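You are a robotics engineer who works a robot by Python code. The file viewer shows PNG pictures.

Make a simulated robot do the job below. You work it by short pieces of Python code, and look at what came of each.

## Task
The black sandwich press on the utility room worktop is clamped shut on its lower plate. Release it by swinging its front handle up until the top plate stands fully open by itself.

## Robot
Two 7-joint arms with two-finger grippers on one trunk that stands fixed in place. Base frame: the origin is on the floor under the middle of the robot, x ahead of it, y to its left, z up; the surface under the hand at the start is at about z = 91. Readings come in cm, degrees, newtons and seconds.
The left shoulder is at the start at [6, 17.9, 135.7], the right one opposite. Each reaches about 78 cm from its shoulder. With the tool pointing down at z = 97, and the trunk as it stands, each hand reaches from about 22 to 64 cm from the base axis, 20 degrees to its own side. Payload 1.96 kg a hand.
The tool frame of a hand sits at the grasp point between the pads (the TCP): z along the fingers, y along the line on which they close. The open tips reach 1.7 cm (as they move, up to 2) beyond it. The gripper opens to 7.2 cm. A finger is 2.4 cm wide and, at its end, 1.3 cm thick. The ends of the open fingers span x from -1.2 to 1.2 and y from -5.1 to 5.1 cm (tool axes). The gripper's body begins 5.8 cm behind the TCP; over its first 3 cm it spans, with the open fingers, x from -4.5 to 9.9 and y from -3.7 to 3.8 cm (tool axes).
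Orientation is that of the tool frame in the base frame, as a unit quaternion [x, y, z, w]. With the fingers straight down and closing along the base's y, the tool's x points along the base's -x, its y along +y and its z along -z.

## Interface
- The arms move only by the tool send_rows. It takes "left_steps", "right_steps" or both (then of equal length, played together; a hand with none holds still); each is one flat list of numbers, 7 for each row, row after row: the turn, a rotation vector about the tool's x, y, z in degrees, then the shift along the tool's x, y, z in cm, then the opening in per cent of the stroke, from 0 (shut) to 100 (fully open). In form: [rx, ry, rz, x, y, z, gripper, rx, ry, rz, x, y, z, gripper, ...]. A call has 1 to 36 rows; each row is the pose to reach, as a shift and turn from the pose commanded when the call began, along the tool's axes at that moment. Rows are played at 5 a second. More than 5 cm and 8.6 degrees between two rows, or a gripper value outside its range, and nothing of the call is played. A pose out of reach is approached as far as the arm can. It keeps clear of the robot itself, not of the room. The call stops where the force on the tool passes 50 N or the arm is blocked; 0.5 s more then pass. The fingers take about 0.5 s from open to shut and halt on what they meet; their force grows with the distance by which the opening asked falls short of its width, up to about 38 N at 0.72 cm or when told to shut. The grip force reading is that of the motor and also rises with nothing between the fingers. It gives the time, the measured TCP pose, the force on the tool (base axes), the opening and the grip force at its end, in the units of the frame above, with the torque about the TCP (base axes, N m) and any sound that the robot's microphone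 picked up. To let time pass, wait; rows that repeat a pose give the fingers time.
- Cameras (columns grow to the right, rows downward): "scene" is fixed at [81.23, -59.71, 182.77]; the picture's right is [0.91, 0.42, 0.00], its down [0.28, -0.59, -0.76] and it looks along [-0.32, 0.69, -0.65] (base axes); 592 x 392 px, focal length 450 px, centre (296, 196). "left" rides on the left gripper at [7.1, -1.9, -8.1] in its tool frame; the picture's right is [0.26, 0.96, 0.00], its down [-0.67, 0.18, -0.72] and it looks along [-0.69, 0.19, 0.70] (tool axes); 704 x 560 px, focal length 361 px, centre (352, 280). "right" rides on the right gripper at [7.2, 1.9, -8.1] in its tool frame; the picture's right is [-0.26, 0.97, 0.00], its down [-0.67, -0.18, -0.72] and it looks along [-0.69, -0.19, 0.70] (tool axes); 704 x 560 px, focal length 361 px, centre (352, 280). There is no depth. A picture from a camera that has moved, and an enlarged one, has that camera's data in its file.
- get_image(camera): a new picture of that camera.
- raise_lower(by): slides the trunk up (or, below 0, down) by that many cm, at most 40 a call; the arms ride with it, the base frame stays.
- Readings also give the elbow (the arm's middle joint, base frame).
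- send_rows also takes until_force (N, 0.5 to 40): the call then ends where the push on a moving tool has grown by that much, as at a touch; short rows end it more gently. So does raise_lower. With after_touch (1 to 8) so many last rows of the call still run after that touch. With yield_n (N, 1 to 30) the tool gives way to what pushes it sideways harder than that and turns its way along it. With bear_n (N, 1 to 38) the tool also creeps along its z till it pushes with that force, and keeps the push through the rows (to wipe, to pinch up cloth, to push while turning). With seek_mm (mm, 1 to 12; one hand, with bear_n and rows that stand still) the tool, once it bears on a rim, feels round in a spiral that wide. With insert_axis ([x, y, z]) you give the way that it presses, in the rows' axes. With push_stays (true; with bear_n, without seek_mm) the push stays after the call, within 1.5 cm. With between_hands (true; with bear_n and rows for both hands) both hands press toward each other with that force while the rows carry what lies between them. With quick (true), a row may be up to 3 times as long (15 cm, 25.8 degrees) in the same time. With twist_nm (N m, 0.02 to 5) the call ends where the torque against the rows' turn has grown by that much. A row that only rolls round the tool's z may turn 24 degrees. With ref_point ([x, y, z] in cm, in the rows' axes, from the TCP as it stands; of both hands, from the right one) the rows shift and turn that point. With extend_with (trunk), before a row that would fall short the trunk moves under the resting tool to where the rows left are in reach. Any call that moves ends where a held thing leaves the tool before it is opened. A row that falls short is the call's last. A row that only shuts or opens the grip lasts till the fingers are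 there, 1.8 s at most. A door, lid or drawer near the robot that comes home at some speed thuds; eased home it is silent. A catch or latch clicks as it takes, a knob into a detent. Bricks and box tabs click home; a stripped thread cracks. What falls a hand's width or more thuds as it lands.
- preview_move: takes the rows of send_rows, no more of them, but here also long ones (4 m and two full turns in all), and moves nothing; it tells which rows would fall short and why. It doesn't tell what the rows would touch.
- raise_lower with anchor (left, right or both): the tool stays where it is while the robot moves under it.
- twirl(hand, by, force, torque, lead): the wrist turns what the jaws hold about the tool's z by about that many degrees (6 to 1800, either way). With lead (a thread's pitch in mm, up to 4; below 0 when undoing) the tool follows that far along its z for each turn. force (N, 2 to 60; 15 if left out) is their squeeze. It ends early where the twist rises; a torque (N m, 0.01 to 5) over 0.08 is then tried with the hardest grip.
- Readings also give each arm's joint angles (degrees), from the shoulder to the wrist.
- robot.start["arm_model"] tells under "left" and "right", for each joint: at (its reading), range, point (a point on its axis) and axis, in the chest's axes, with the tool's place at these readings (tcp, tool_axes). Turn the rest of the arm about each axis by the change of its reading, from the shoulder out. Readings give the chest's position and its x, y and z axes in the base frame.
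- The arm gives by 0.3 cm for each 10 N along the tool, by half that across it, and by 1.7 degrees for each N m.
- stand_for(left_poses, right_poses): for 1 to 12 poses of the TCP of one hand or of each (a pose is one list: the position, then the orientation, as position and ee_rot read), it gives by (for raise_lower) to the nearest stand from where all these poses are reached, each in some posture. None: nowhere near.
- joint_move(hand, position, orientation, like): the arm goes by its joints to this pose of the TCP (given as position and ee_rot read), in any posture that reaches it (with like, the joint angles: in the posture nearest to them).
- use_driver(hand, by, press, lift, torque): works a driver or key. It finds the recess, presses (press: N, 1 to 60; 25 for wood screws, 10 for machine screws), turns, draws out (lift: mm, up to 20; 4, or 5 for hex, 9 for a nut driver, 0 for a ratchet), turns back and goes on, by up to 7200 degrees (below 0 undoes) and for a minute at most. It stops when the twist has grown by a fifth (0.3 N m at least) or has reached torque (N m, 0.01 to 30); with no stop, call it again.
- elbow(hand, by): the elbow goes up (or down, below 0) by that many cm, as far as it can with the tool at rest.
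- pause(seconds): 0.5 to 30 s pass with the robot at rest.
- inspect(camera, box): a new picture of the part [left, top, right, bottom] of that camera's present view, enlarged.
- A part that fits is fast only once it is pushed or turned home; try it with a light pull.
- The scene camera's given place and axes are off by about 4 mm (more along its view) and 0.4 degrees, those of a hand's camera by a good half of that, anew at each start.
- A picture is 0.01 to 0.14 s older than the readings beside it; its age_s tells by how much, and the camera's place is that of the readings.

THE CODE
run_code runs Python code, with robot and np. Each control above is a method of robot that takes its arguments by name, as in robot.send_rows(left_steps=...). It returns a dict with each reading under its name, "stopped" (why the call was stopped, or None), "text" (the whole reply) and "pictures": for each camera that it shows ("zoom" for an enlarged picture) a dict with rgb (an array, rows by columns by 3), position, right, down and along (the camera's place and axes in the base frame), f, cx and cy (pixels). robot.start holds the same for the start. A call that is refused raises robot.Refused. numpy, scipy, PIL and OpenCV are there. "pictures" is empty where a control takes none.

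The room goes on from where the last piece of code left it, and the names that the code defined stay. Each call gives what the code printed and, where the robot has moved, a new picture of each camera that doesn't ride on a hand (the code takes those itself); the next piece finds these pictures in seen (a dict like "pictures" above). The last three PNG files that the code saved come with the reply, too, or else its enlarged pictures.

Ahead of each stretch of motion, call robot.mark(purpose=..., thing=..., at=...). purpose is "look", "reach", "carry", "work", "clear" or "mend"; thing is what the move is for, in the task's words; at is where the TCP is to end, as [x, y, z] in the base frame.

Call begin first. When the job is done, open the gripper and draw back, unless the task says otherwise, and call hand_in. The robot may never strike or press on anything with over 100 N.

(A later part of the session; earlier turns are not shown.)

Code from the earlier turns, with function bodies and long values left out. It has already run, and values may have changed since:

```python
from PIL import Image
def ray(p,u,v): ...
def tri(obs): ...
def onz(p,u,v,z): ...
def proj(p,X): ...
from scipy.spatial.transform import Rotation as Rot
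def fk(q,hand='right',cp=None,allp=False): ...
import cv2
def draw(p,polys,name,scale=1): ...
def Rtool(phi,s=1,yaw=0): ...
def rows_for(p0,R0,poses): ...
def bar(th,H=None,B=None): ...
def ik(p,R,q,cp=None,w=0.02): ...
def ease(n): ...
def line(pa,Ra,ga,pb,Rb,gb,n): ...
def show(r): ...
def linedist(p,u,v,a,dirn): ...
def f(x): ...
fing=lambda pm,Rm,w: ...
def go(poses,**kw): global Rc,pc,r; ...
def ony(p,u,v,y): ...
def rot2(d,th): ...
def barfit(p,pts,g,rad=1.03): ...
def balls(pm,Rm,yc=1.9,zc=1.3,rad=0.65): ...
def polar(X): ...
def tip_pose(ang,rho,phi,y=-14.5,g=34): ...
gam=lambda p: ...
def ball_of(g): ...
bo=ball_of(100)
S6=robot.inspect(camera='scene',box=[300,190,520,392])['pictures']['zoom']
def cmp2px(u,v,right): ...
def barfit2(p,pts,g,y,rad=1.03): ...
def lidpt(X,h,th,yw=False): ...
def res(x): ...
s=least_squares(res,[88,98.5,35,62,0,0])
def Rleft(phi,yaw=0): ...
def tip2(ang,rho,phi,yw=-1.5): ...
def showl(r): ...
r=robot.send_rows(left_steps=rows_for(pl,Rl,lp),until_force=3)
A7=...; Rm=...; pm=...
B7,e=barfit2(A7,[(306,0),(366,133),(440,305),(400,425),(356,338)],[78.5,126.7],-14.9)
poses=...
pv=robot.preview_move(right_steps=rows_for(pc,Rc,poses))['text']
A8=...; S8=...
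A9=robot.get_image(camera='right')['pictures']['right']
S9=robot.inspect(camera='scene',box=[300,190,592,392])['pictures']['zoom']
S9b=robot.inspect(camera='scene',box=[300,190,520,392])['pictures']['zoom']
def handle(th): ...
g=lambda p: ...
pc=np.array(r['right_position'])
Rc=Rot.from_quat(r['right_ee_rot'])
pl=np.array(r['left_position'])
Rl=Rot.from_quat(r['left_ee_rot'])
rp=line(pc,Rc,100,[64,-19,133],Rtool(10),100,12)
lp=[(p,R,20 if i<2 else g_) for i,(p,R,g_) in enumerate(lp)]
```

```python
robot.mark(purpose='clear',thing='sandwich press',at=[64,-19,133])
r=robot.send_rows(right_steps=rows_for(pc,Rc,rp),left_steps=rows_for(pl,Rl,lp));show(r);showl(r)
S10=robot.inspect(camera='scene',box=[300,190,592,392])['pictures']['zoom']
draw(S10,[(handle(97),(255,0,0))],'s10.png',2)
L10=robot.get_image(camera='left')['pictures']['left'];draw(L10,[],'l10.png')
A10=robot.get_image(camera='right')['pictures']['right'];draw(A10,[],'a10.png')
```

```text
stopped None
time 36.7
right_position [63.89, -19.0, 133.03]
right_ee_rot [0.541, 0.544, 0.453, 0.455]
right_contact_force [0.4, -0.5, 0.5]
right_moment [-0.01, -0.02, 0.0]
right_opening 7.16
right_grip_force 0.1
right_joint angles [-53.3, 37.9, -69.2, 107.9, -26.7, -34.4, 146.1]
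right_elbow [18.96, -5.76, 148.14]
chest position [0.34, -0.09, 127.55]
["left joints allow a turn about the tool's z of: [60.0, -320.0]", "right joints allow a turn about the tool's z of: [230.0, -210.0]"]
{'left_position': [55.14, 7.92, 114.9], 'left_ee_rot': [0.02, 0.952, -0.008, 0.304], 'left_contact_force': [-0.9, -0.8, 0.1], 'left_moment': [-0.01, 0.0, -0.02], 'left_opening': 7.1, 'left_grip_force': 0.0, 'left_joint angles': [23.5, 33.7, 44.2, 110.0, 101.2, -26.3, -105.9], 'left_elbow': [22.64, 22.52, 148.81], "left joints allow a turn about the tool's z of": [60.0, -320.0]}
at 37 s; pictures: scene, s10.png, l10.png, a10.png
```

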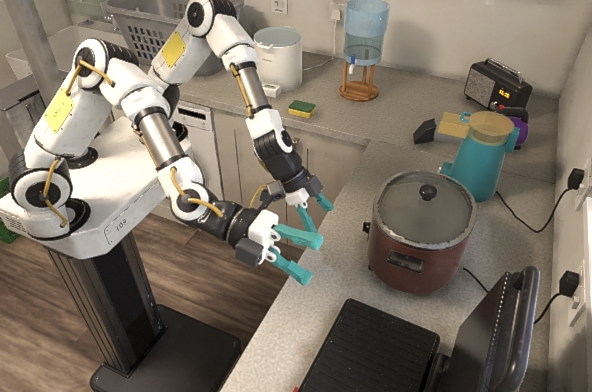

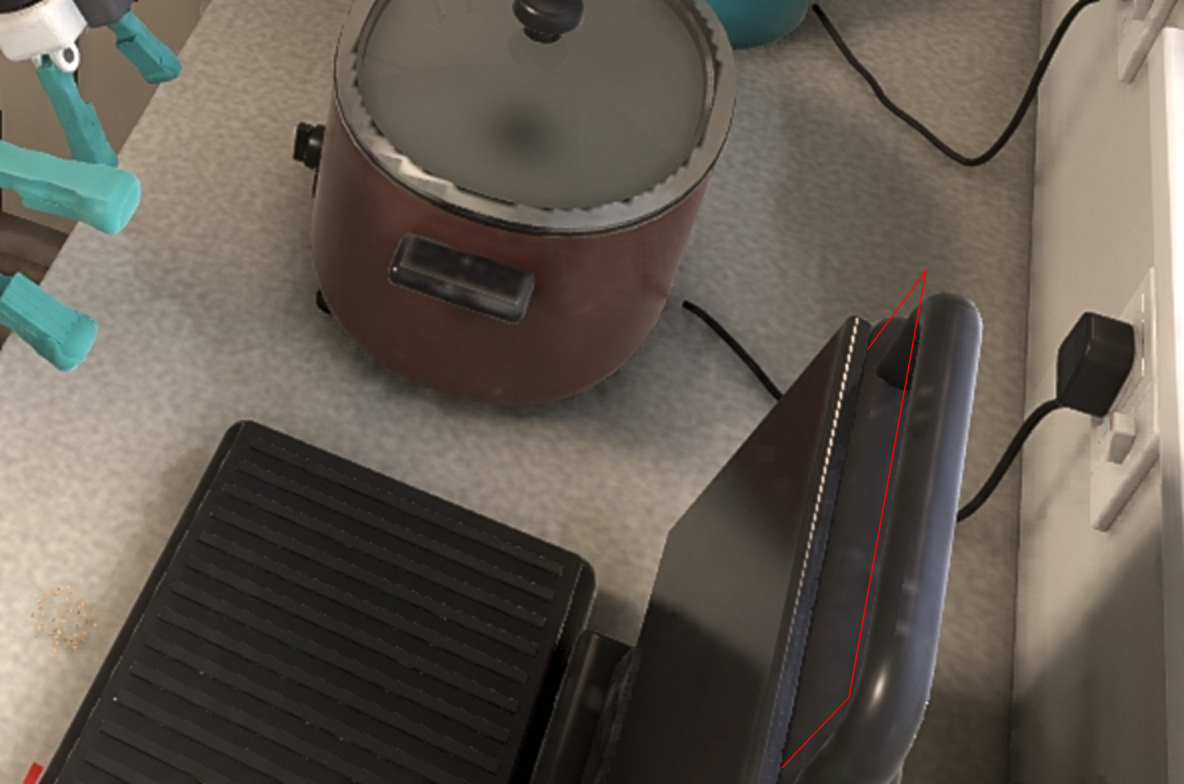

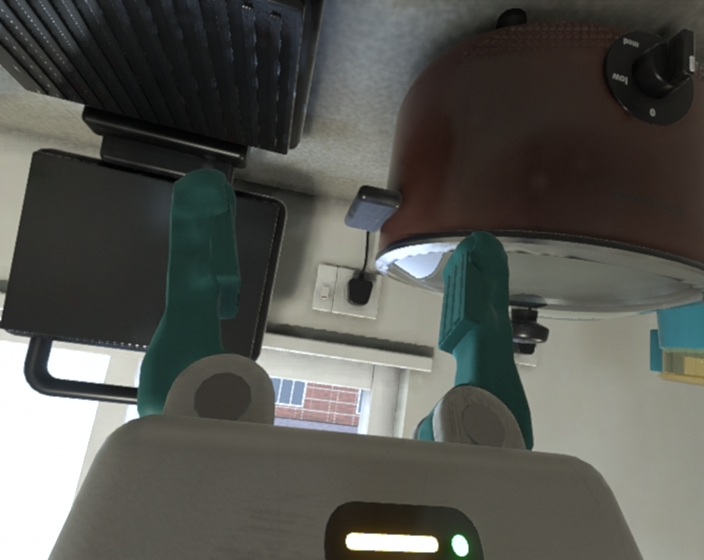

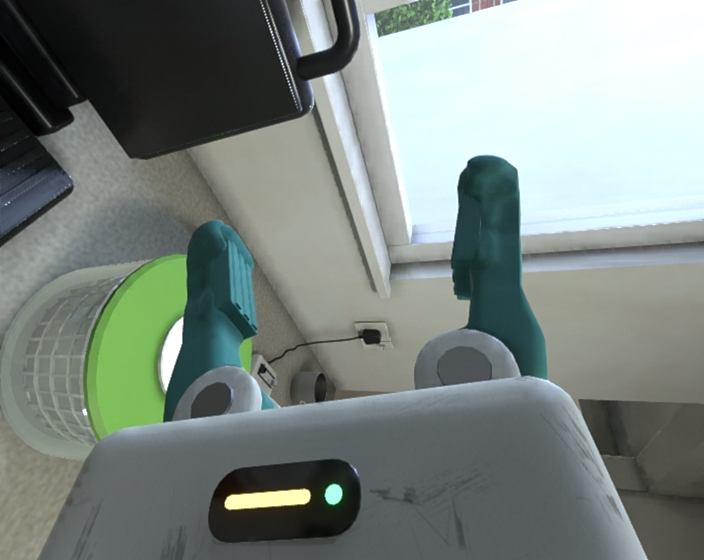

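```python
r=robot.pause(seconds=1.0);print(r['text'])
S11=robot.inspect(camera='scene',box=[300,190,592,392])['pictures']['zoom']
a_,b_=[g(p)[130:390,330:510].astype(np.float32) for p in (S10,S11)]
print(cv2.phaseCorrelate(a_,b_),np.abs(cv2.blur(a_-b_,(3,3))).max())
draw(S11,[(handle(100),(255,0,0))],'s11.png',2)
```

```text
time: 37.7
left_position: [55.13, 7.92, 114.91]
left_ee_rot: [0.02, 0.952, -0.008, 0.304]
left_contact_force: [-0.9, -0.3, -0.9]
left_mean force: [-0.24, 0.12, -0.1]
left_moment: [-0.02, 0.01, -0.02]
left_opening: 7.1
left_grip_force: 0.1
left_joint angles: [23.5, 33.7, 44.2, 110.0, 101.2, -26.2, -105.9]
left_elbow: [22.64, 22.52, 148.81]
right_position: [63.88, -19.01, 133.03]
right_ee_rot: [0.541, 0.544, 0.453, 0.455]
right_contact_force: [0.6, 0.5, -0.2]
right_mean force: [0.1, -0.23, -0.09]
right_moment: [-0.03, -0.03, -0.03]
right_opening: 7.16
right_grip_force: 0.0
right_joint angles: [-53.3, 37.9, -69.2, 107.9, -26.7, -34.4, 146.1]
right_elbow: [18.96, -5.76, 148.14]
trunk travel left (down, up): [-82.2, 16.8]
chest position: [0.33, -0.09, 127.55]
chest axes: [[1.0, 0.0, -0.0022], [0.0, 1.0, -0.0002], [0.0022, 0.0002, 1.0]]
((-0.00830634111383688, -0.01236594625595444), 1.0282993834695697) 2.4444444
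at 38 s; pictures: scene, s11.png
```

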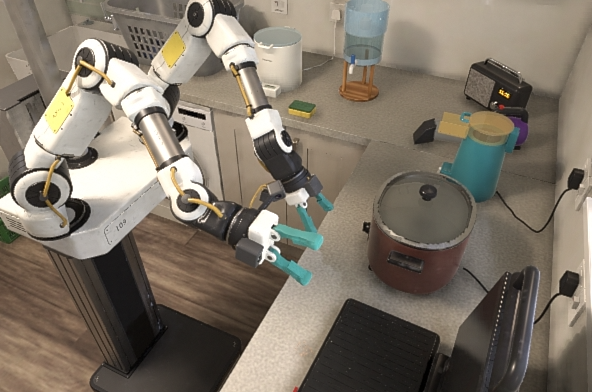

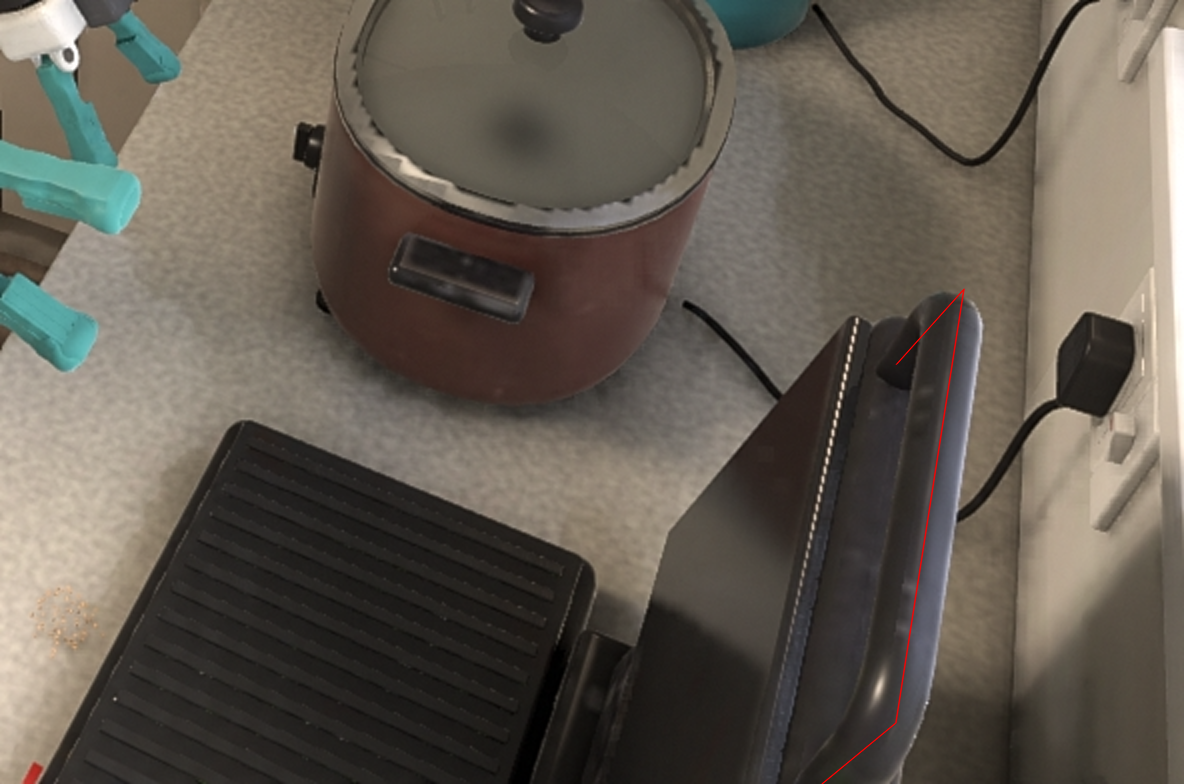

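Request:
hand_in()

```text
Handed in.
```

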